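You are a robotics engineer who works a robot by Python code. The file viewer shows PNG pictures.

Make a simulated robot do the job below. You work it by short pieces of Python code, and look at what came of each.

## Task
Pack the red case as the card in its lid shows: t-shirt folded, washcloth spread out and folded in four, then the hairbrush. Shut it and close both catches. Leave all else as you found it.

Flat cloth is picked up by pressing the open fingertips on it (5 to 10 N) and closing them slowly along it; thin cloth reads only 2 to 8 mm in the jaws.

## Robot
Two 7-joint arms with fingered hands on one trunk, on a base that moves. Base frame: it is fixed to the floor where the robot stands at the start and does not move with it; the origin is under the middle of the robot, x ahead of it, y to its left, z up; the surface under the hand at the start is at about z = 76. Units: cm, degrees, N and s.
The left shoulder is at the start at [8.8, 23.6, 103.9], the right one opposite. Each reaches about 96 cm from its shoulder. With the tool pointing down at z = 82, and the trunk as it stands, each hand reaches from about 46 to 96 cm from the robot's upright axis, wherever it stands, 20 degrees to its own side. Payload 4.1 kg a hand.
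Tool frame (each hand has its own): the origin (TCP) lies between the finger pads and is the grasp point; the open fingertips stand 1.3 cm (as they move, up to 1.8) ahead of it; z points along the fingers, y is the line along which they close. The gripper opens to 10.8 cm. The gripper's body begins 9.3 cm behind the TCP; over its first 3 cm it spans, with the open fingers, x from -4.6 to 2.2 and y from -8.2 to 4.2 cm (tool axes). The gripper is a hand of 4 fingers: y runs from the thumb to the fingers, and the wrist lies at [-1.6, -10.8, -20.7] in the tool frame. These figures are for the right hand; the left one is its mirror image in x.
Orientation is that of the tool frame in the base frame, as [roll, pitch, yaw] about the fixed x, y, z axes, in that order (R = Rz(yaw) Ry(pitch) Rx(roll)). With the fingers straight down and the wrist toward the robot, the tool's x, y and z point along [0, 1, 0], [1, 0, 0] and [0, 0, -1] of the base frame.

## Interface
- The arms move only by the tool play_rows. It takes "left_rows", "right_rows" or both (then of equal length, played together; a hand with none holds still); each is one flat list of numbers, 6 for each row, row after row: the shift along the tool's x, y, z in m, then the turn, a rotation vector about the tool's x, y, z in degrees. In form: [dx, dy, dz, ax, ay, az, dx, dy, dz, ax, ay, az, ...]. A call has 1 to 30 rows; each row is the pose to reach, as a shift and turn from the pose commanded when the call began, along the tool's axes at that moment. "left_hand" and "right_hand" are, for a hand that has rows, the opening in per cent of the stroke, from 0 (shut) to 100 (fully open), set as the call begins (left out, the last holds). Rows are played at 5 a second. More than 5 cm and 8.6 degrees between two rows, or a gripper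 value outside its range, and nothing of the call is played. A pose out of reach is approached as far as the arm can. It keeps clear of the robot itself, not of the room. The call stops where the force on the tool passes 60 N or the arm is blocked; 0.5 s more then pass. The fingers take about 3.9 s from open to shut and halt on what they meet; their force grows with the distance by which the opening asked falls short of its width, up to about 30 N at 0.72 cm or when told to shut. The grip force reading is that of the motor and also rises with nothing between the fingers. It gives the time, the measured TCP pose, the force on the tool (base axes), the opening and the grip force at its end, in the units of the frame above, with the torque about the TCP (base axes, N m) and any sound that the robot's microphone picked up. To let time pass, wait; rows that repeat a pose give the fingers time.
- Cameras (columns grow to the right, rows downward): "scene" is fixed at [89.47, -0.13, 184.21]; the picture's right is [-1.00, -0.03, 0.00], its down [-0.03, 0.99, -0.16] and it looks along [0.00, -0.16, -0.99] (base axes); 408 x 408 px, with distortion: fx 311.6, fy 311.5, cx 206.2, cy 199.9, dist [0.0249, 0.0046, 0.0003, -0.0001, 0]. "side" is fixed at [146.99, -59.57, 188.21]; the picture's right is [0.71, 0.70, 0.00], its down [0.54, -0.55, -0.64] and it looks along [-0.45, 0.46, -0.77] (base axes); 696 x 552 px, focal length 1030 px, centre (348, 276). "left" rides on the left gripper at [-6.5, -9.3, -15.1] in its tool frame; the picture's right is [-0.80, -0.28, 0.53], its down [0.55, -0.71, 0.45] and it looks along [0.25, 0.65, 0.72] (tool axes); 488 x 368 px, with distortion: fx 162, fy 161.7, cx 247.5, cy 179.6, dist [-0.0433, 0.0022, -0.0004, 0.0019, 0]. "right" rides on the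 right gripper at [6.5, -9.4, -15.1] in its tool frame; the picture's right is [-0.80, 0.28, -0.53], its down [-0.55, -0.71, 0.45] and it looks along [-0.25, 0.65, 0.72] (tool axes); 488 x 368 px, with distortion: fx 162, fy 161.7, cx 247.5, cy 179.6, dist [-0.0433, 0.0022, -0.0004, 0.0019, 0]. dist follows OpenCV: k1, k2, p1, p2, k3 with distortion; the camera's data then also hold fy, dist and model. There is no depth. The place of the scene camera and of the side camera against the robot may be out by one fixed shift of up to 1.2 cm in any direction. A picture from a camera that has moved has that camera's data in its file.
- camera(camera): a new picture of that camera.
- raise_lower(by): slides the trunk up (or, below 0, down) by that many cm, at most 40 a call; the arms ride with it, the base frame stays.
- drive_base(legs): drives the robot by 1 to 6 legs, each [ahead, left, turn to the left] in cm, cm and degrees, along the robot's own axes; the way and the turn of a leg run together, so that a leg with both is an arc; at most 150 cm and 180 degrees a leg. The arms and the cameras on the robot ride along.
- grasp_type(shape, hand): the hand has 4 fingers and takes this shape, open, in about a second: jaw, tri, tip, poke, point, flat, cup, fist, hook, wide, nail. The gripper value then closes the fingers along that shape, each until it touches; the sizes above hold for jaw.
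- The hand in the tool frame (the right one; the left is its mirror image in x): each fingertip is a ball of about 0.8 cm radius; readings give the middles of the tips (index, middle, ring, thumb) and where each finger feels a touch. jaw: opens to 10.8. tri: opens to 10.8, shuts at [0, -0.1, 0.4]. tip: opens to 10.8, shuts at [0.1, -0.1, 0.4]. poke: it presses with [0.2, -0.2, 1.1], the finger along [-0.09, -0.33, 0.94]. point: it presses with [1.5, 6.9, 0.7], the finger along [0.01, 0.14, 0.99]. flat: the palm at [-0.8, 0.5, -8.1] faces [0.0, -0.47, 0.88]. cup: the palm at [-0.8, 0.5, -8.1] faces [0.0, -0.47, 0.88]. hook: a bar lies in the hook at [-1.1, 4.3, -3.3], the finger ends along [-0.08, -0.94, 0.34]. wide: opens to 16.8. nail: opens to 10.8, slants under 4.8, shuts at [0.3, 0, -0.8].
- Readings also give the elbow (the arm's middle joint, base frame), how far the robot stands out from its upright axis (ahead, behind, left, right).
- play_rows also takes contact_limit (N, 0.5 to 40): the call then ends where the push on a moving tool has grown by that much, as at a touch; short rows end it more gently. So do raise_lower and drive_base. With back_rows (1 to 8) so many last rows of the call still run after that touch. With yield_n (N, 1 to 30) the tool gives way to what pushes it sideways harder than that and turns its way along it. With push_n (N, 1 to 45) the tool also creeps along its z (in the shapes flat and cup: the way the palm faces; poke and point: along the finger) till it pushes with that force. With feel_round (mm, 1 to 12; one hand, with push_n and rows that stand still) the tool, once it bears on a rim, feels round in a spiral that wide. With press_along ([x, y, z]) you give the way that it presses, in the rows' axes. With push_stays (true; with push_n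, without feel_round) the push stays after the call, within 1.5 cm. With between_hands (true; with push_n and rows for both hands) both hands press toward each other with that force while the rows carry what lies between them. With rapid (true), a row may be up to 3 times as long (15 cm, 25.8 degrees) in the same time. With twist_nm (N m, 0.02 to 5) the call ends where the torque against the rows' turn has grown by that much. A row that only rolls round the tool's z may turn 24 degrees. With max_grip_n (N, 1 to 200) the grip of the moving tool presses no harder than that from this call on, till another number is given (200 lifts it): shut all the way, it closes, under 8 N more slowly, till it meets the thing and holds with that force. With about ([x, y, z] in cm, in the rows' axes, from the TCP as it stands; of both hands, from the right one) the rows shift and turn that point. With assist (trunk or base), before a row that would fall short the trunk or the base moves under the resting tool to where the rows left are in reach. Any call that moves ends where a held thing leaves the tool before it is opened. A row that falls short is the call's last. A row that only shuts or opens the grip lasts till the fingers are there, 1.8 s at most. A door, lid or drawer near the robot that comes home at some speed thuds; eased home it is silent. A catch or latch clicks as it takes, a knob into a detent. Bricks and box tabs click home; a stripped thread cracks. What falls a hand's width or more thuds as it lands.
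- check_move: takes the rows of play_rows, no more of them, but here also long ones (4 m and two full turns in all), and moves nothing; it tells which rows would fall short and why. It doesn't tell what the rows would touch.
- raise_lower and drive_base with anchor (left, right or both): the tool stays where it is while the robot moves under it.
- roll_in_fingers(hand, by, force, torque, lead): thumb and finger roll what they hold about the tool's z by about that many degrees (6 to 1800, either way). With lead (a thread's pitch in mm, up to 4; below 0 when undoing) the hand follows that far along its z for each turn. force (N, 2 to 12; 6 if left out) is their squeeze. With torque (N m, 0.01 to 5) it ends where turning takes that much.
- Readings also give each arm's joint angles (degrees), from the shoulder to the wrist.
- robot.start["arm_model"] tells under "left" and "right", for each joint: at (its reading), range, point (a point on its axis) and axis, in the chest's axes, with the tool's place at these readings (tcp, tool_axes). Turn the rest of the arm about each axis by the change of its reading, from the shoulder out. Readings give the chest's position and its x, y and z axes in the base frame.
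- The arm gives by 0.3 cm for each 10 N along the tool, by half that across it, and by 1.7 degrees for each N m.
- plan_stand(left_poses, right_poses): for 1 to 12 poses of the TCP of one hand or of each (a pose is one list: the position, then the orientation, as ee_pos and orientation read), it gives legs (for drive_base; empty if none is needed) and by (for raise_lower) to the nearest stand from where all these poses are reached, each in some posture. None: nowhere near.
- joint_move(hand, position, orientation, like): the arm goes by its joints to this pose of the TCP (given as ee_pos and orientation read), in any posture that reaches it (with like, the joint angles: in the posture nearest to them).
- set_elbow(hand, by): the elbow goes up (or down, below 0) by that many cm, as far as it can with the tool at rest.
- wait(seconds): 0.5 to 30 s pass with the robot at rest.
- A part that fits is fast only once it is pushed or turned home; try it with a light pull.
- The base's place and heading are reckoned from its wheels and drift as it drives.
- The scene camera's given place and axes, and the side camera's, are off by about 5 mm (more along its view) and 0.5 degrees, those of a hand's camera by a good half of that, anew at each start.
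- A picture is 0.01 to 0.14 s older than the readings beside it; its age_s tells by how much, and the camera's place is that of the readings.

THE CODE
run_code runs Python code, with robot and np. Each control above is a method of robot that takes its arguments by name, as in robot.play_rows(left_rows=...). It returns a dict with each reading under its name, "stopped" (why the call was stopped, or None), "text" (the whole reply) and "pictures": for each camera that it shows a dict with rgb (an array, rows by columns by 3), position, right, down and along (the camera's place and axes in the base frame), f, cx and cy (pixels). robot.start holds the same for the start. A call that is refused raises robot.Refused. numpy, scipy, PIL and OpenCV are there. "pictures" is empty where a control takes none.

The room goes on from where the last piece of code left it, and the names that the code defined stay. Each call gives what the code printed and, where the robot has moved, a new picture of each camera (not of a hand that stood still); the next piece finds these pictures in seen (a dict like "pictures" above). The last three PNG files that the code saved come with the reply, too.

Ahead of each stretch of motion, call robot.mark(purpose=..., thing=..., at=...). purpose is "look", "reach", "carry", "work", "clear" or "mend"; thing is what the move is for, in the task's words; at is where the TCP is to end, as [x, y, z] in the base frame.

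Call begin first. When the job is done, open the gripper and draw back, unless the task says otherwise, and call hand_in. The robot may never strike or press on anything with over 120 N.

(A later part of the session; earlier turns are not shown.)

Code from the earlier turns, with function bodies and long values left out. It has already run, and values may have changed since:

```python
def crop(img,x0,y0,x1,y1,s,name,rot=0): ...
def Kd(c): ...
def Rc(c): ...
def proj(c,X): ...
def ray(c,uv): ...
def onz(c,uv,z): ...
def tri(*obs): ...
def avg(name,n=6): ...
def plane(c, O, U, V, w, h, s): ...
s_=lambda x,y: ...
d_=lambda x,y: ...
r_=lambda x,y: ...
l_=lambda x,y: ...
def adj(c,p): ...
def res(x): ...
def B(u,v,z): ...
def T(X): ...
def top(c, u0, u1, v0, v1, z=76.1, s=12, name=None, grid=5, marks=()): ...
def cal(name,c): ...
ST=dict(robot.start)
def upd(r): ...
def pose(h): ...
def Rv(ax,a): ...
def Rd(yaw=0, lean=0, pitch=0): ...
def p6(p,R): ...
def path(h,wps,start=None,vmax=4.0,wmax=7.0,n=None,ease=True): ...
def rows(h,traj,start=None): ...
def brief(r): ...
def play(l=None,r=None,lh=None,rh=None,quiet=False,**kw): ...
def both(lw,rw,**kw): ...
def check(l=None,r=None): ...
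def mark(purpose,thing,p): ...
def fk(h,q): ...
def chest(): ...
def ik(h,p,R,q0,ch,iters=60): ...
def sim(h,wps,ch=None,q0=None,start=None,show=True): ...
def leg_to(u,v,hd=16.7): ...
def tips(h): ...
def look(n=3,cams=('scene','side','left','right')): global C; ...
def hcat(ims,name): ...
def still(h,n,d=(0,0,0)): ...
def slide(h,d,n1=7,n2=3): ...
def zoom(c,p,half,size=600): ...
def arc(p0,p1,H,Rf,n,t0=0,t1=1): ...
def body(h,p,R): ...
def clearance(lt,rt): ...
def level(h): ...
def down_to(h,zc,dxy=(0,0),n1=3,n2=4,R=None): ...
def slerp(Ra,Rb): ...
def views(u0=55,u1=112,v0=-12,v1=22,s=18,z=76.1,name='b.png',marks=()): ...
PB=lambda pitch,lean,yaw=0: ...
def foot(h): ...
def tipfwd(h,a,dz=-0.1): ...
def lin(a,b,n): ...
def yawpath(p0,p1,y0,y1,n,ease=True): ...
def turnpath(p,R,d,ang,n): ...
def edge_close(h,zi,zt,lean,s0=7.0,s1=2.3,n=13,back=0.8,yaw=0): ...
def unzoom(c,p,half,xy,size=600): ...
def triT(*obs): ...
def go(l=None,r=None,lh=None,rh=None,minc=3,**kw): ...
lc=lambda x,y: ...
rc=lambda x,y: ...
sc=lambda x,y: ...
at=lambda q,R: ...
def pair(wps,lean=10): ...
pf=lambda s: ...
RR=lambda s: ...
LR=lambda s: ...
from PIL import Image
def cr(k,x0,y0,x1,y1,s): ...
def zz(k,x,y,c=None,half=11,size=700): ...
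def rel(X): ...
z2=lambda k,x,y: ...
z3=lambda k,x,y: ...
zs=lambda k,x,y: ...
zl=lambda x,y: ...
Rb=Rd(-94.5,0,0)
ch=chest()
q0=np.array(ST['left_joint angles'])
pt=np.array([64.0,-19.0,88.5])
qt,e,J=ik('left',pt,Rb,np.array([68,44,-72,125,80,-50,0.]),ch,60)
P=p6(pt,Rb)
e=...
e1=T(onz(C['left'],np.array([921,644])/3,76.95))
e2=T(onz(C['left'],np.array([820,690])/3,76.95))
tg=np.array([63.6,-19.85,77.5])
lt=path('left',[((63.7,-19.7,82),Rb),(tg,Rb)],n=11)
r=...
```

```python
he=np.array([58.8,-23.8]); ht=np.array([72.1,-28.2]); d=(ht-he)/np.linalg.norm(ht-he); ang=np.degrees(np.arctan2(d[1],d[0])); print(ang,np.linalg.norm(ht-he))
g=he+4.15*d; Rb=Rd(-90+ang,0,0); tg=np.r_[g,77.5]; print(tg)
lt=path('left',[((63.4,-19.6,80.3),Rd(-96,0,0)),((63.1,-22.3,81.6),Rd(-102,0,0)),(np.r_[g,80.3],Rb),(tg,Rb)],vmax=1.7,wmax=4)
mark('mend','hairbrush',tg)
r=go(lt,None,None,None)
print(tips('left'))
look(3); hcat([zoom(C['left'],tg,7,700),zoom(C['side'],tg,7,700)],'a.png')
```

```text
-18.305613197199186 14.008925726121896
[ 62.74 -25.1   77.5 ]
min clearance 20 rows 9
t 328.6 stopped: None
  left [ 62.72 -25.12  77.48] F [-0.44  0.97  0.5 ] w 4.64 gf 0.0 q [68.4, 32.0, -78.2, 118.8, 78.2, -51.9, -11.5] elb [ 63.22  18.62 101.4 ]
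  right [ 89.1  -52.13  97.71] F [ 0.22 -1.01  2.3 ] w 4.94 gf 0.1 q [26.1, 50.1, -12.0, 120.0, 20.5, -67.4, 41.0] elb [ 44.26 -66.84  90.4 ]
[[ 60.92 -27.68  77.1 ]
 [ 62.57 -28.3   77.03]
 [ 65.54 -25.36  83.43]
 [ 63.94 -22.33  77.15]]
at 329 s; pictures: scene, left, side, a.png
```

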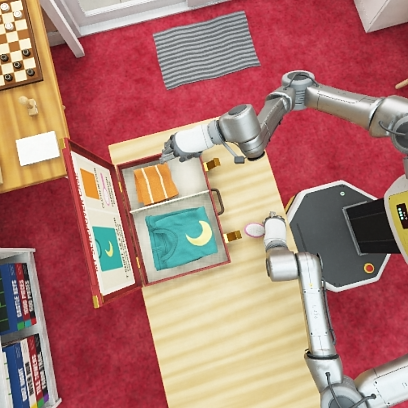

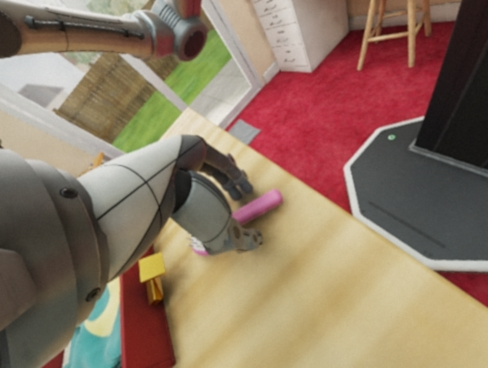

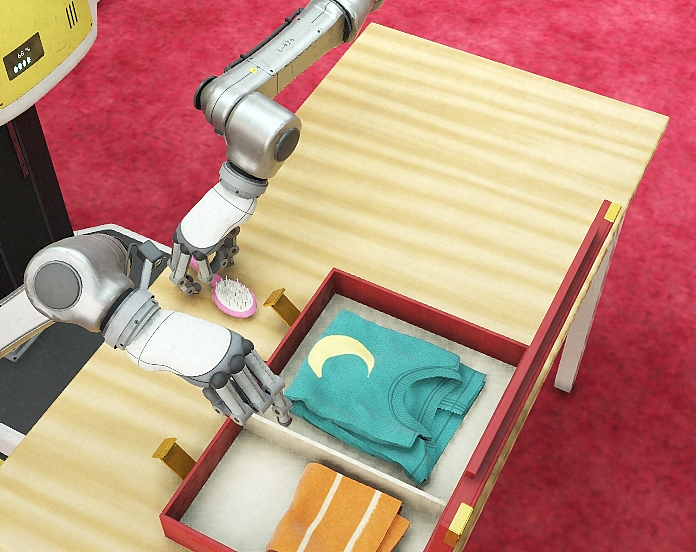

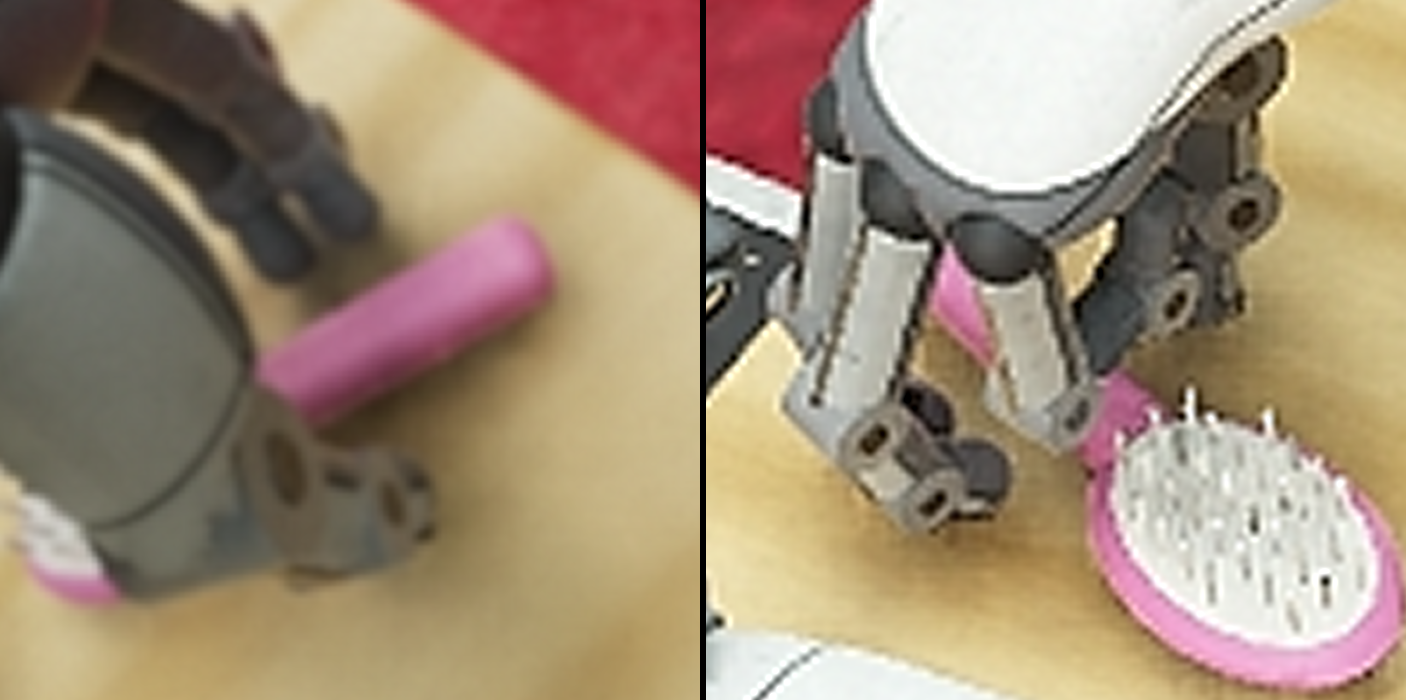

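```python
look(6); CL1=dict(C['left']); CS1=dict(C['side']); CSC1=dict(C['scene'])
p,R=pose('left'); q_=p+[0,0,-0.15]
mark('reach','hairbrush',q_)
r=play([(q_,Rb)]*2,None,0,None,max_grip_n=18)
print(tips('left'),ST['left_fingertips'])
look(2); hcat([zoom(C['left'],tg,7,700),zoom(C['side'],tg,7,700)],'a.png')
zoom(CL1,(77,-27,80),6,800).save('b.png')
```

```text
t 329.5 stopped: None
  left [ 62.79 -25.07  77.36] F [-0.02 -0.41 -0.1 ] w 3.13 gf 0.0 q [68.0, 32.2, -78.2, 119.0, 77.6, -51.4, -11.7] elb [ 63.08  18.87 101.2 ]
  right [ 89.09 -52.13  97.71] F [ 0.32 -1.03  2.2 ] w 4.94 gf 0.0 q [26.1, 50.1, -12.0, 120.0, 20.5, -67.4, 41.0] elb [ 44.26 -66.84  90.4 ]
[[ 61.27 -26.81  76.91]
 [ 62.98 -27.33  76.96]
 [ 65.58 -25.26  83.33]
 [ 63.74 -22.83  77.06]] [[-0.91, 2.12, 0.45], [0.88, 2.09, 0.41], [2.73, -0.68, -5.96], [0.2, -2.42, 0.3]]
at 330 s; pictures: scene, left, side, a.png, b.png
```

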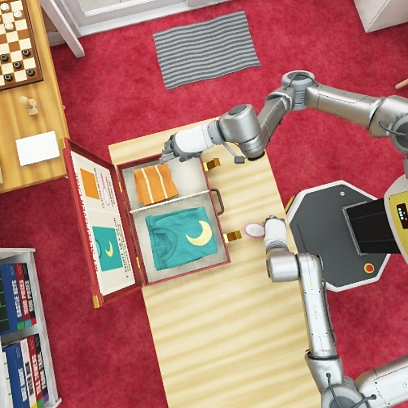

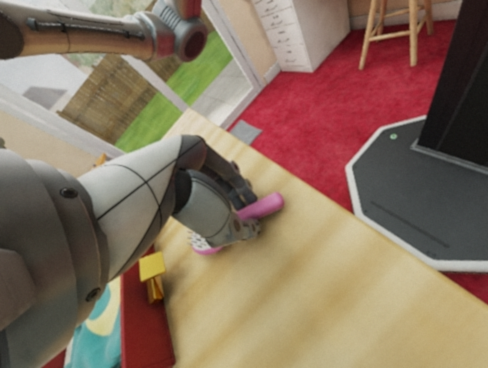

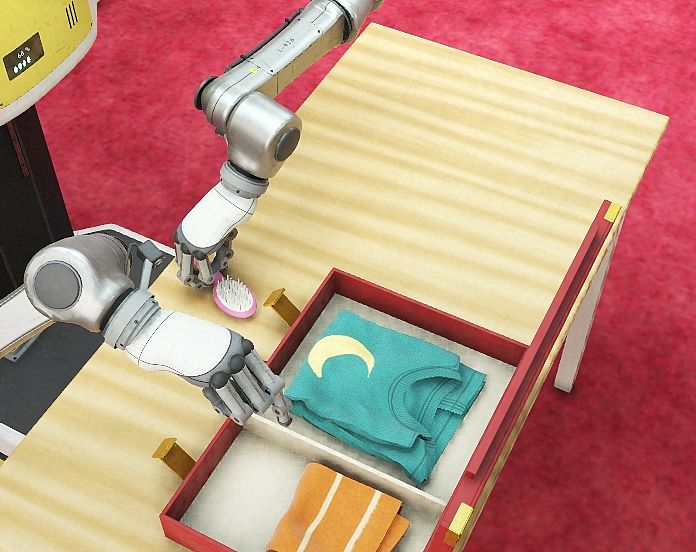

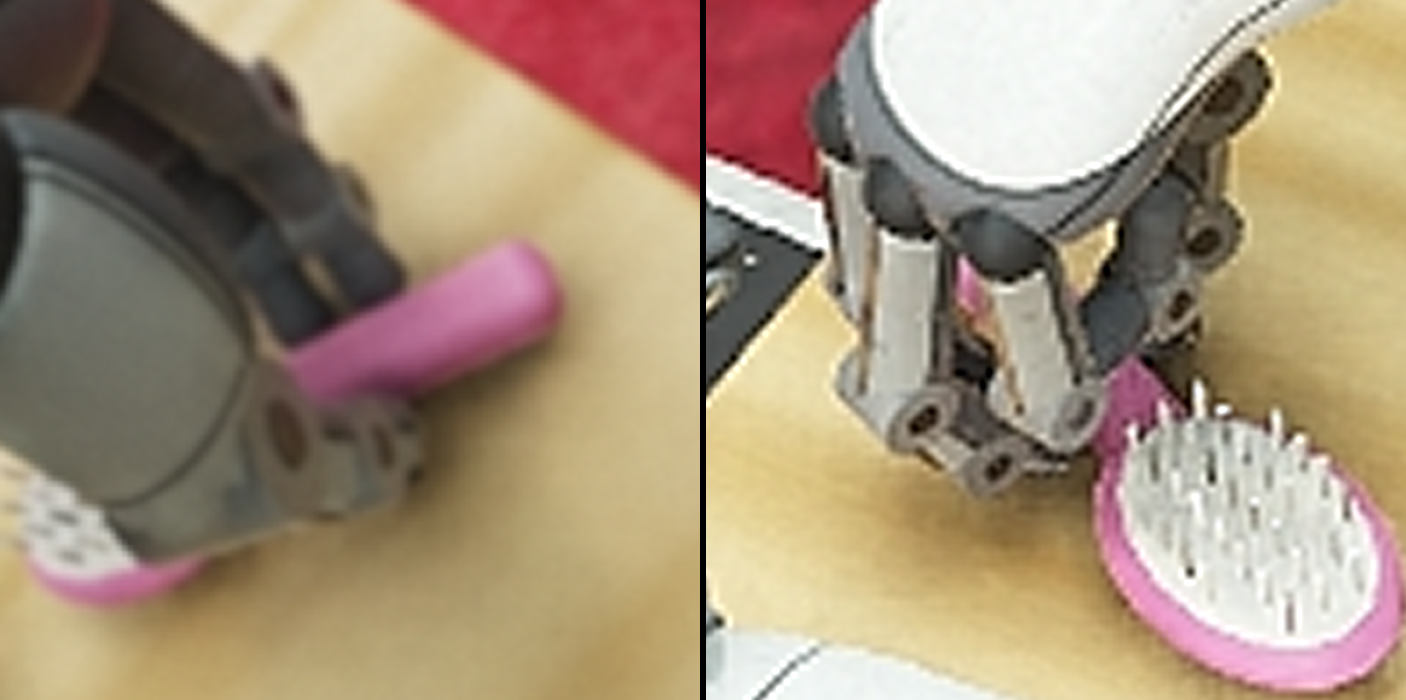

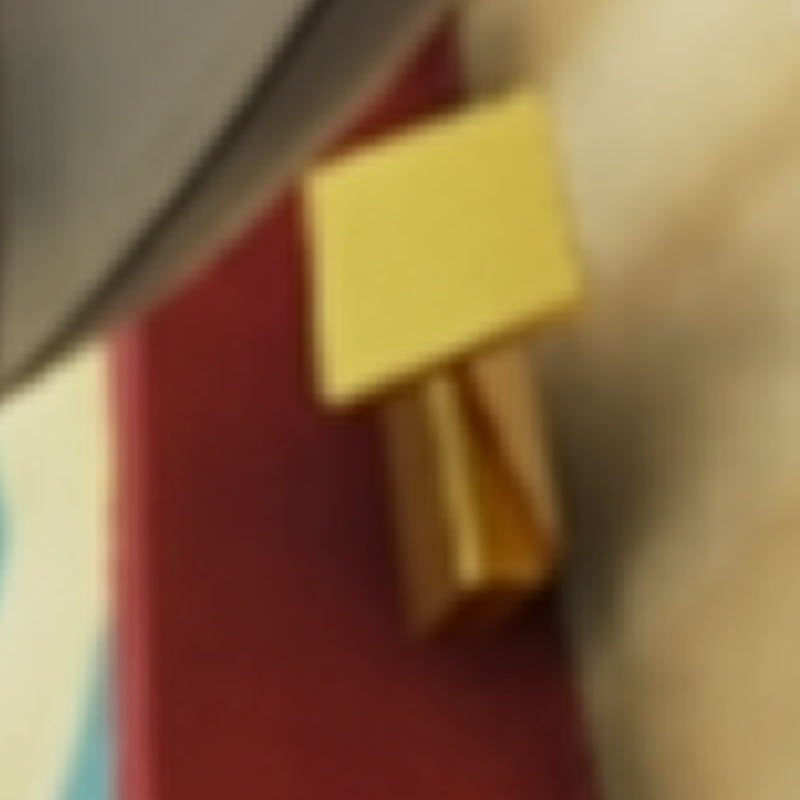

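```python
p,R=pose('left')
r=play([(p,R)],None,0,None)
print(ST['left_fingertips'])
if 1.2<ST['left_grip_width']<2.4 and ST['left_finger_force']>8:
    lt=path('left',[(p+[0.2,0,4],Rb),((65,-24.5,87.5),Rd(-100,0,0)),((69,-24,90.5),Rd(-80,0,0))],vmax=2.4,wmax=6)
    mark('carry','hairbrush',lt[-1][0])
    r=go(lt,None)
    p,R=pose('left')
look(3); hcat([zoom(C['left'],p,10,700),zoom(C['side'],p,10,700)],'a.png')
```

```text
t 330.7 stopped: None
  left [ 62.79 -25.07  77.37] F [-0.14 -0.48 -0.1 ] w 1.46 gf 18.3 q [68.0, 32.2, -78.2, 119.0, 77.6, -51.4, -11.7] elb [ 63.08  18.87 101.2 ]
  right [ 89.09 -52.12  97.71] F [ 0.22 -1.01  2.2 ] w 4.94 gf 0.2 q [26.1, 50.1, -12.0, 120.0, 20.5, -67.4, 41.0] elb [ 44.26 -66.84  90.4 ]
   left_touch [[-0.87, 0.68, 0.42], [1.09, 0.69, 0.39], None, [-0.02, -1.18, 0.32]]
[[-0.89, 1.07, 0.43], [1.02, 1.19, 0.37], [2.69, -0.76, -6.32], [-0.02, -1.73, 0.22]]
min clearance 16 rows 10
t 333.2 stopped: None
  left [ 69.05 -24.07  90.49] F [-1.89 -1.42 -0.8 ] w 1.22 gf 17.8 q [76.8, 38.5, -69.7, 123.2, 72.2, -57.5, 21.5] elb [ 63.94  21.01 108.8 ]
  right [ 89.1  -52.12  97.71] F [ 0.12 -0.98  2.  ] w 4.94 gf 0.0 q [25.9, 50.0, -12.0, 119.9, 20.3, -67.2, 41.0] elb [ 44.16 -66.82  90.4 ]
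   left_touch [[-0.86, 0.66, 0.37], [1.07, 0.7, 0.37], None, [-0.05, -1.16, 0.17]]
at 333 s; pictures: scene, left, side, a.png
```

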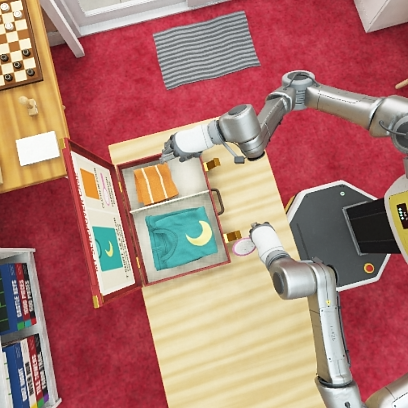

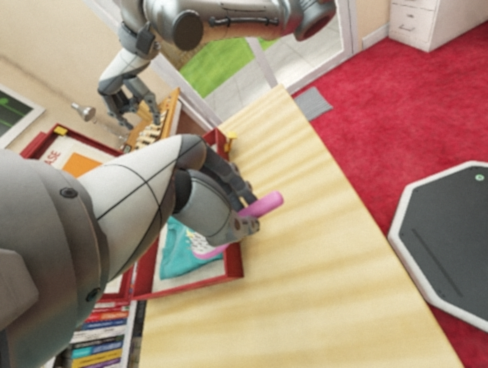

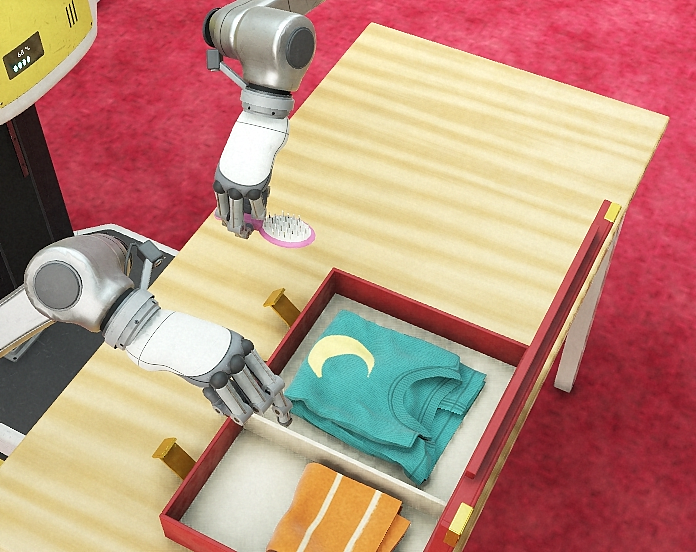

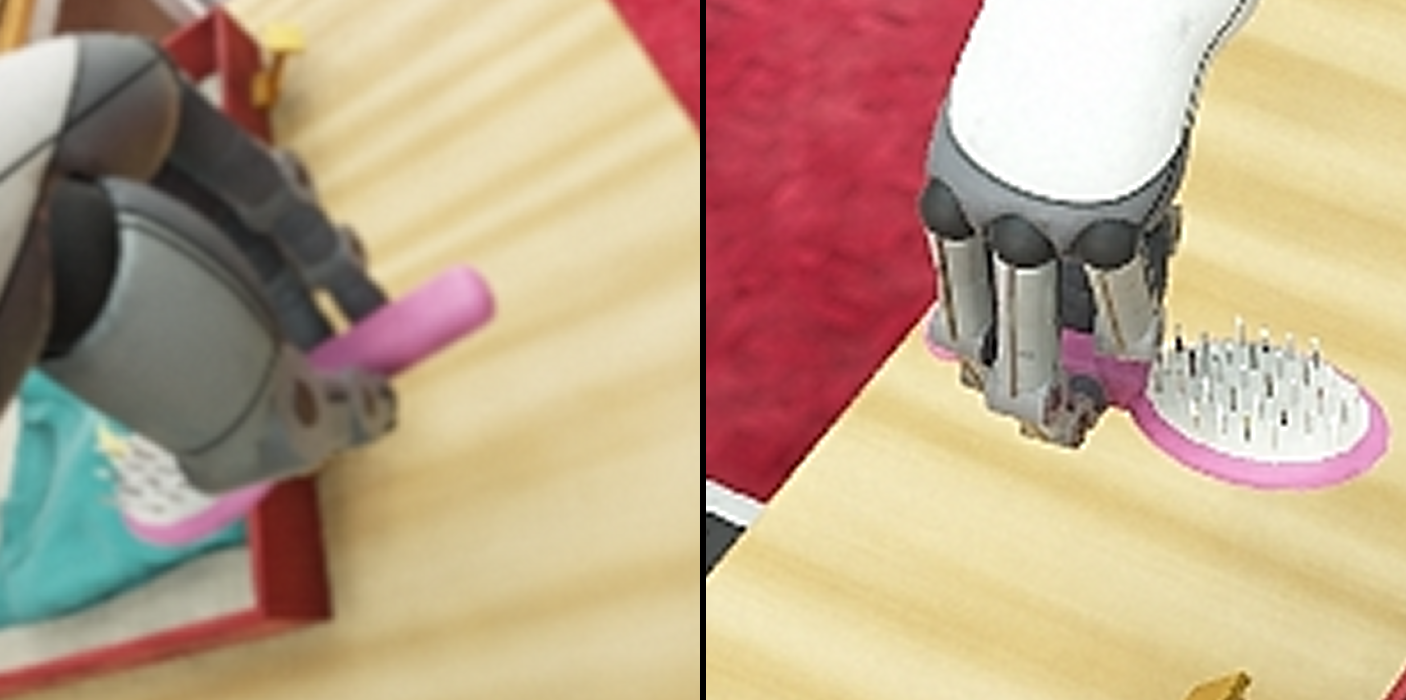

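```python
for nm,uv in (('stool leg1',(355,67)),('stool leg2',(409,73)),('cabinet corner',(305,68)),('cab2',(282,74))):
    print(nm,T(onz(CL1,np.array(uv,float),0)).round(0))
Image.fromarray(CL1['rgb']).crop((240,0,488,150)).resize((1240,750),Image.BICUBIC).save('b.png')
Image.fromarray(C['scene']['rgb']).resize((1020,1020),Image.BICUBIC).save('a.png')
print(leg_to(20,-38))
```

```text
stool leg1 [-58. -99.   0.]
stool leg2 [-55. -61.   0.]
cabinet corner [ -54. -147.    0.]
cab2 [ -44. -171.    0.]
[1.0618469520870588, -22.291456442455925, -0.40000000000000213]
at 333 s; pictures: b.png, a.png
```

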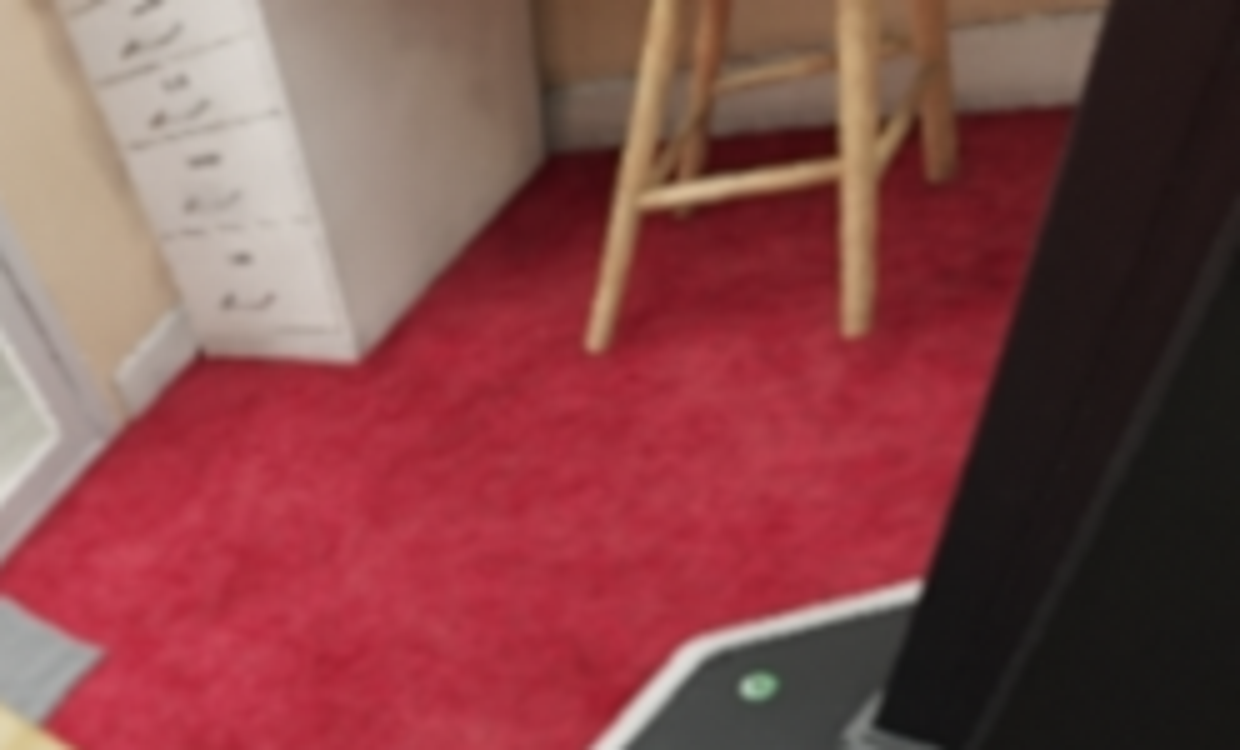

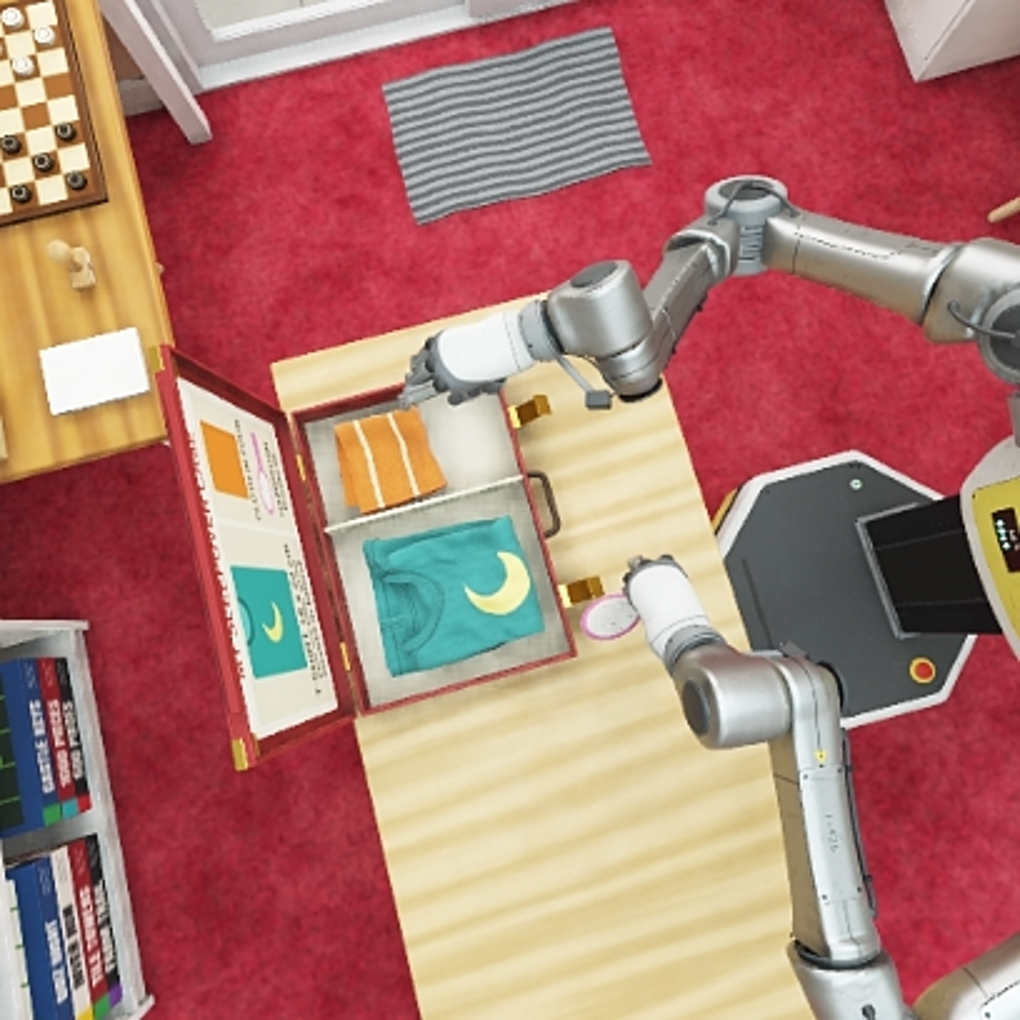

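```python
def tr2(*obs):
    X,e=tri(*obs); return T(X).round(2),np.round(e,1)
cl=lambda x,y:(CL1,unzoom(CL1,(77,-27,80),6,(x,y),800)); cs=lambda x,y:(CS1,unzoom(CS1,(76.5,-27,79.5),5.5,(x,y),700))
print('inner right',tr2(cl(305,180),cs(248,322))); print('outer right',tr2(cl(540,88),cs(165,340)))
print('inner left',tr2(cl(328,405),cs(345,183))); print('outer left',tr2(cl(585,295),cs(265,205)))
def onv(c,uv,v):
    o=T(c['position']); d=T(ray(c,uv)); d=np.ravel(d); return (o+d*(v-o[1])/d[1]).round(2)
for nm,xy in (('plate inner edge at base',(465,585)),('block top',(425,630)),('block right',(555,570)),('plate top',(435,375))):
    print(nm,onv(*cl(*xy),-25.5))
look(8)
hcat([zoom(C['side'],(113,-24,110),6,700),zoom(C['side'],(113,-56,110),6,700)],'a.png')
hcat([zoom(C['right'],(113,-24,110),8,700),zoom(C['scene'],(113,-24,110),6,700),zoom(C['scene'],(113,-56,110),6,700)],'b.png')
```

```text
inner right (array([ 75.78, -28.76,  81.73]), array([0., 0.]))
outer right (array([ 73.98, -28.65,  80.05]), array([0.2, 0.2]))
inner left (array([ 75.69, -25.82,  81.81]), array([0.1, 0.1]))
outer left (array([ 73.95, -25.72,  80.11]), array([0.3, 0.3]))
plate inner edge at base [ 78.11 -25.5   78.7 ]
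block top [ 78.91 -25.5   78.68]
block right [ 77.95 -25.5   77.65]
plate top [ 74.55 -25.5   81.35]
at 333 s; pictures: a.png
```

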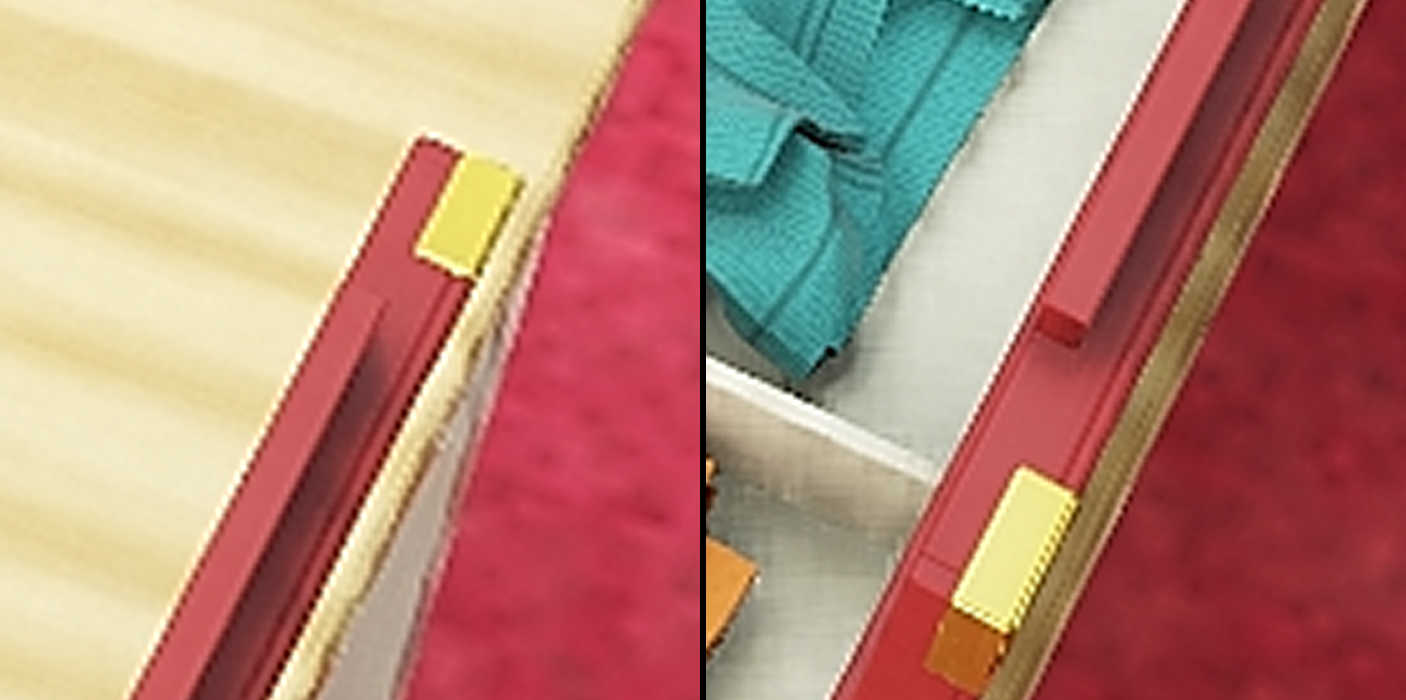

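```python
hcat([zoom(C['scene'],(113,-24,110),6,700),zoom(C['scene'],(113,-56,110),6,700)],'b.png')
hcat([zoom(C['right'],(113,-24,110),10,700),zoom(C['right'],(113,-54,110),10,700)],'a.png')
hcat([zoom(C['scene'],(109.5,-22,81.5),6,700),zoom(C['side'],(109.5,-22,81.5),6,700)],'c.png')
```

```text
at 333 s; pictures: b.png, a.png, c.png
```

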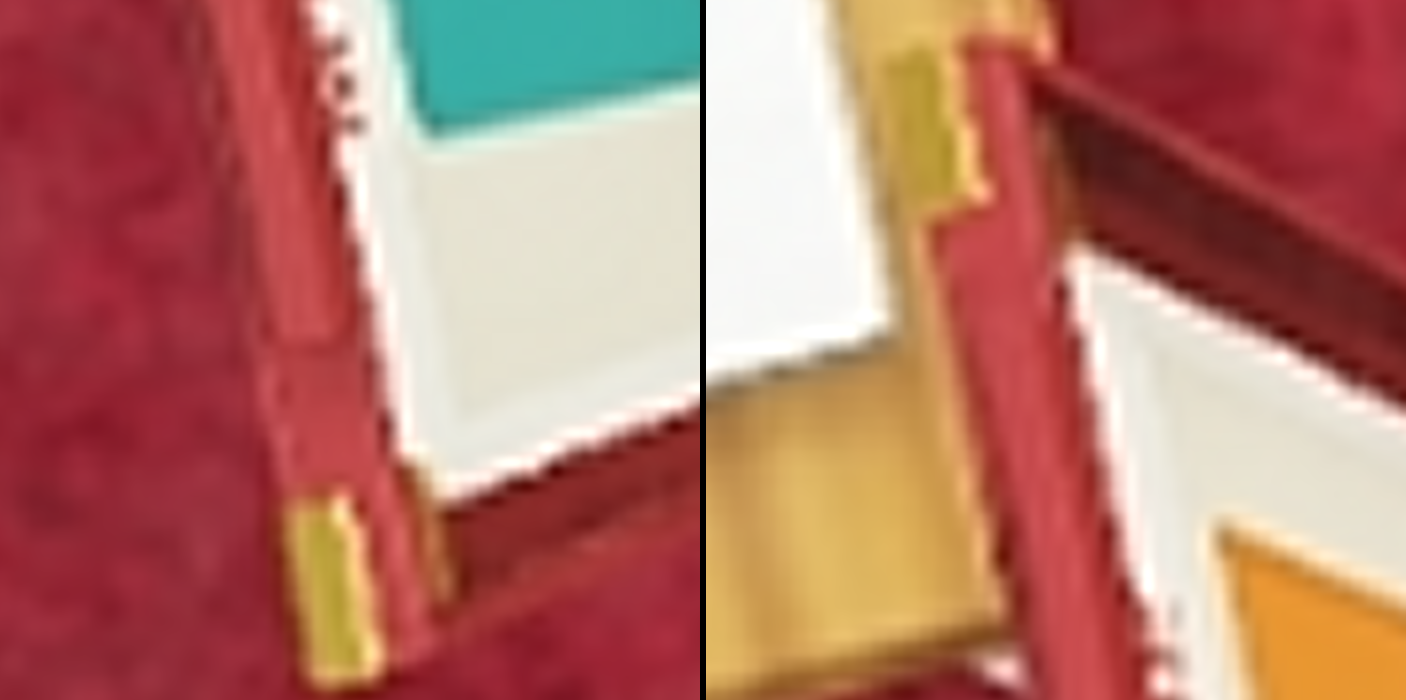

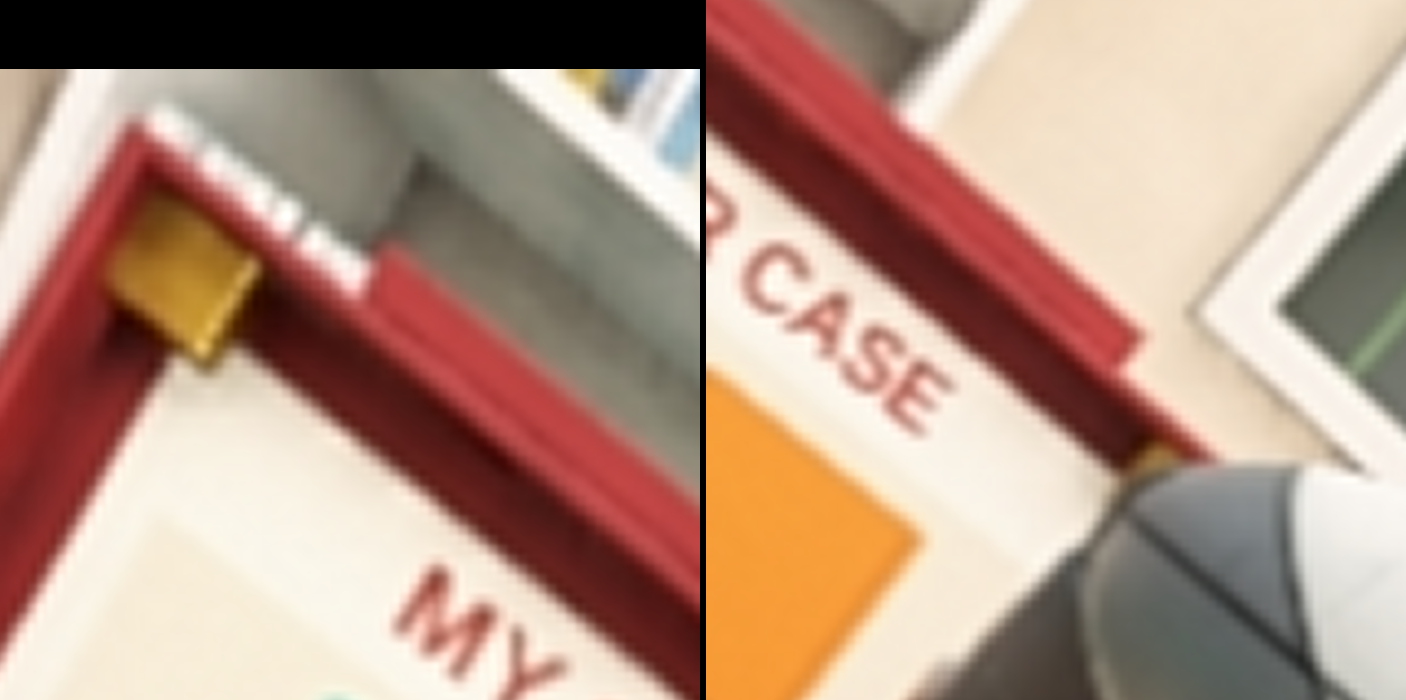

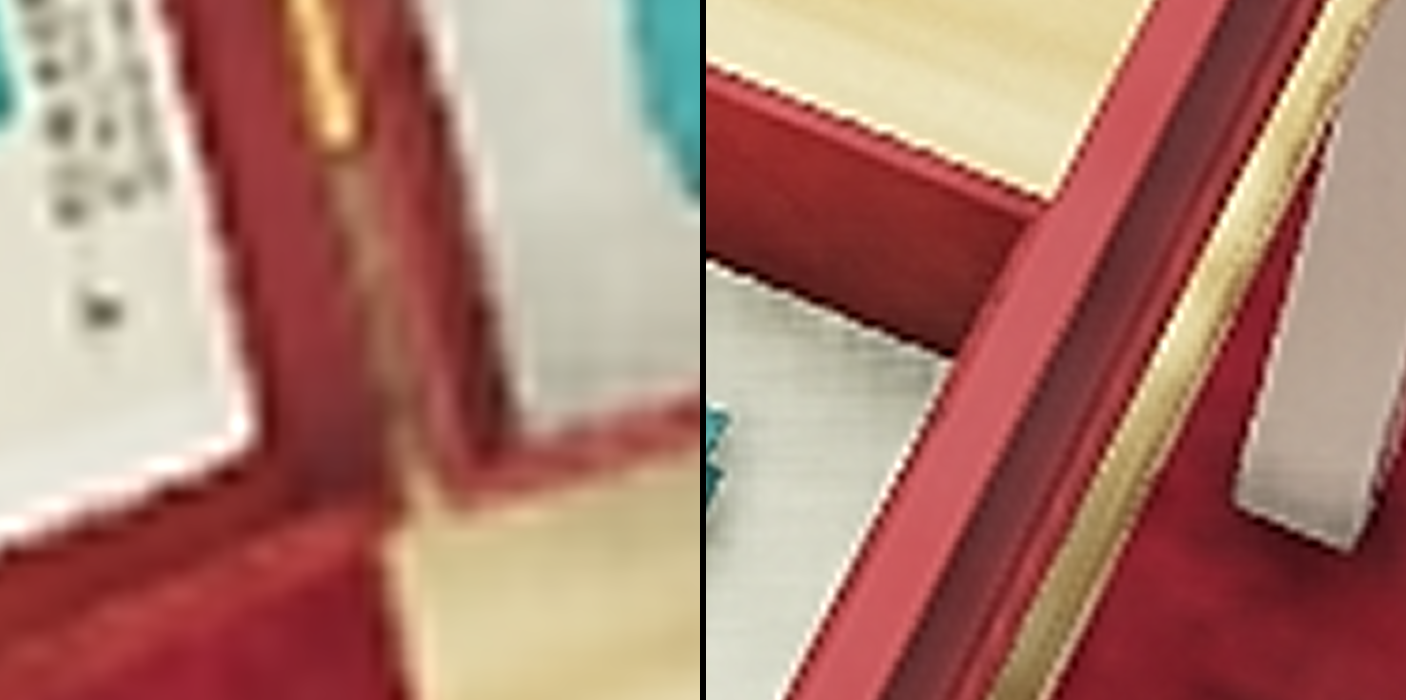

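```python
U=lambda k,c,h,x,y,s=700:(C[k],unzoom(C[k],c,h,(x,y),s))
cL=(113,-24,110); cR=(113,-56,110)
print('lid rim corner left',tr2(U('side',cL,6,412,138),U('right',cL,10,137,118),U('scene',cL,6,435,650)))
print('lip top inner left',tr2(U('side',cL,6,352,285),U('right',cL,10,385,240),U('scene',cL,6,345,330)))
print('lip top inner right',tr2(U('side',cR,6,1043-706,303),U('right',(113,-54,110),10,1146-706,335)))
print('lip base inner right',tr2(U('side',cR,6,1033-706,328),U('right',(113,-54,110),10,1122-706,367)))
for nm,k,c,xy,v in (('lip top outer right','side',cR,(1088-706,325),-55.2),('lip base outer right','side',cR,(1078-706,347),-55.2),('lip top inner right','side',cR,(1043-706,303),-55.2),('lip base inner right','side',cR,(1033-706,328),-55.2),('rim corner right','side',cR,(908-706,548),-60.9),('guard outer right','side',cR,(1008-706,630),-61.0),('guard inner right','side',cR,(953-706,605),-61.0)):
    print(nm,onv(*U(k,c,6,*xy),v))
hcat([zoom(C['right'],(109.5,-21,81.5),8,700),zoom(C['right'],(109.5,-55,81.5),8,700)],'a.png')
```

```text
lid rim corner left (array([112.35, -19.31, 110.72]), array([0.2, 0.2, 0. ]))
lip top inner left (array([112.52, -24.19, 111.79]), array([0.3, 0.3, 0.2]))
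lip top inner right (array([112.7 , -55.86, 111.59]), array([0.3, 0.3]))
lip base inner right (array([112.6 , -55.84, 110.6 ]), array([0.3, 0.3]))
lip top outer right [113.26 -55.2  109.79]
lip base outer right [113.16 -55.2  108.96]
lip top inner right [112.43 -55.2  109.84]
lip base inner right [112.34 -55.2  108.91]
rim corner right [112.45 -60.9  110.93]
guard outer right [114.34 -61.   110.01]
guard inner right [113.37 -61.   109.97]
at 333 s; pictures: a.png
```

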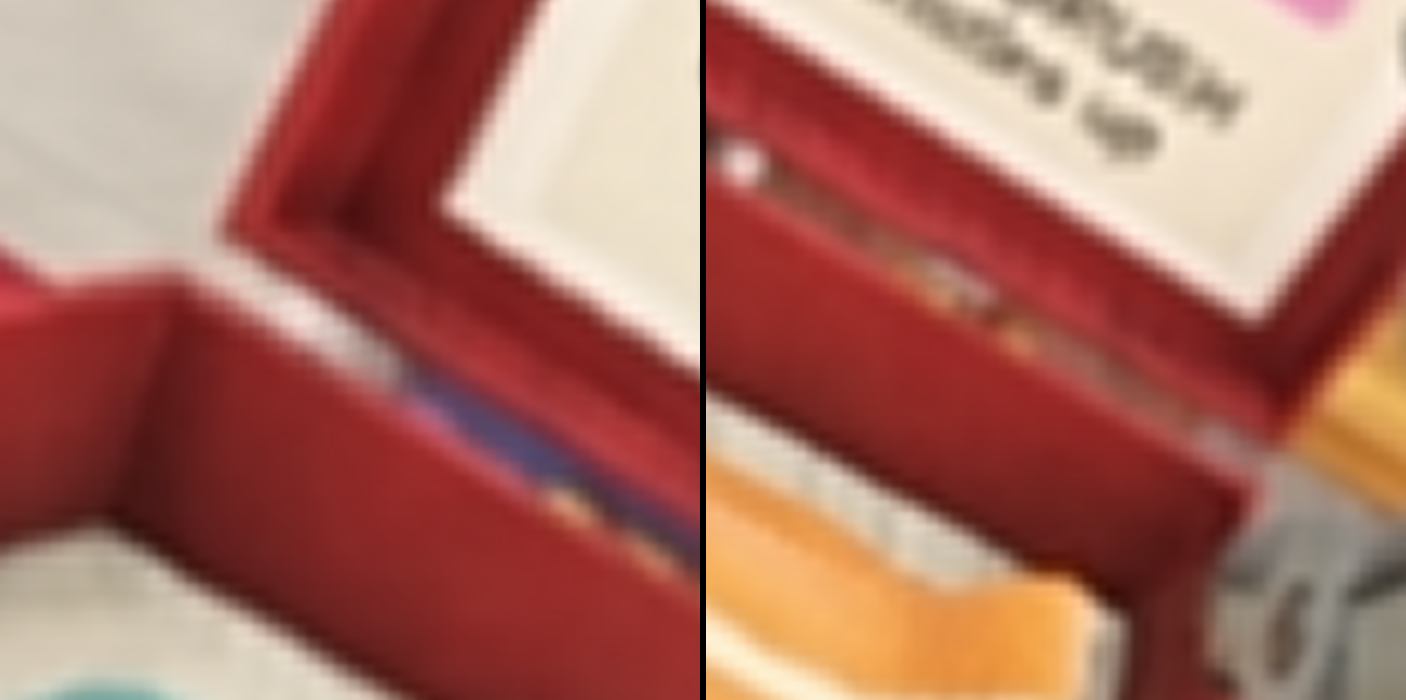

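```python
print('lid bottom rim corner left',onv(*U('right',(109.5,-21,81.5),8,222,235),-19.25), tr2(U('right',(109.5,-21,81.5),8,222,235),U('scene',(109.5,-22,81.5),6,378,545)))
print('case back inner corner top',onv(*U('right',(109.5,-21,81.5),8,180,288),-19.8))
print('case back outer corner top',onv(*U('right',(109.5,-21,81.5),8,185,270),-19.25), tr2(U('right',(109.5,-21,81.5),8,185,270),U('scene',(109.5,-22,81.5),6,440,515)))
print('hinge brass left end',T(onz(C['scene'],U('scene',(109.5,-22,81.5),6,340,145)[1],81.1)))
hcat([zoom(C['side'],(80,-19.5,81),4,600),zoom(C['scene'],(80,-19.5,81),4,600),zoom(C['left'],(80,-19.5,81),6,600)],'a.png')
hcat([zoom(C['side'],(80,-60.5,81),4,600),zoom(C['scene'],(80,-60.5,81),4,600),zoom(C['left'],(80,-58,81),8,600)],'b.png')
```

```text
lid bottom rim corner left [108.66 -19.25  82.62] (array([109.5 , -18.82,  82.15]), array([0.2, 0.2]))
case back inner corner top [107.49 -19.8   82.19]
case back outer corner top [108.2  -19.25  82.03] (array([108.57, -19.06,  81.81]), array([0.1, 0.1]))
hinge brass left end [109.01 -25.21  81.1 ]
at 333 s; pictures: a.png, b.png
```

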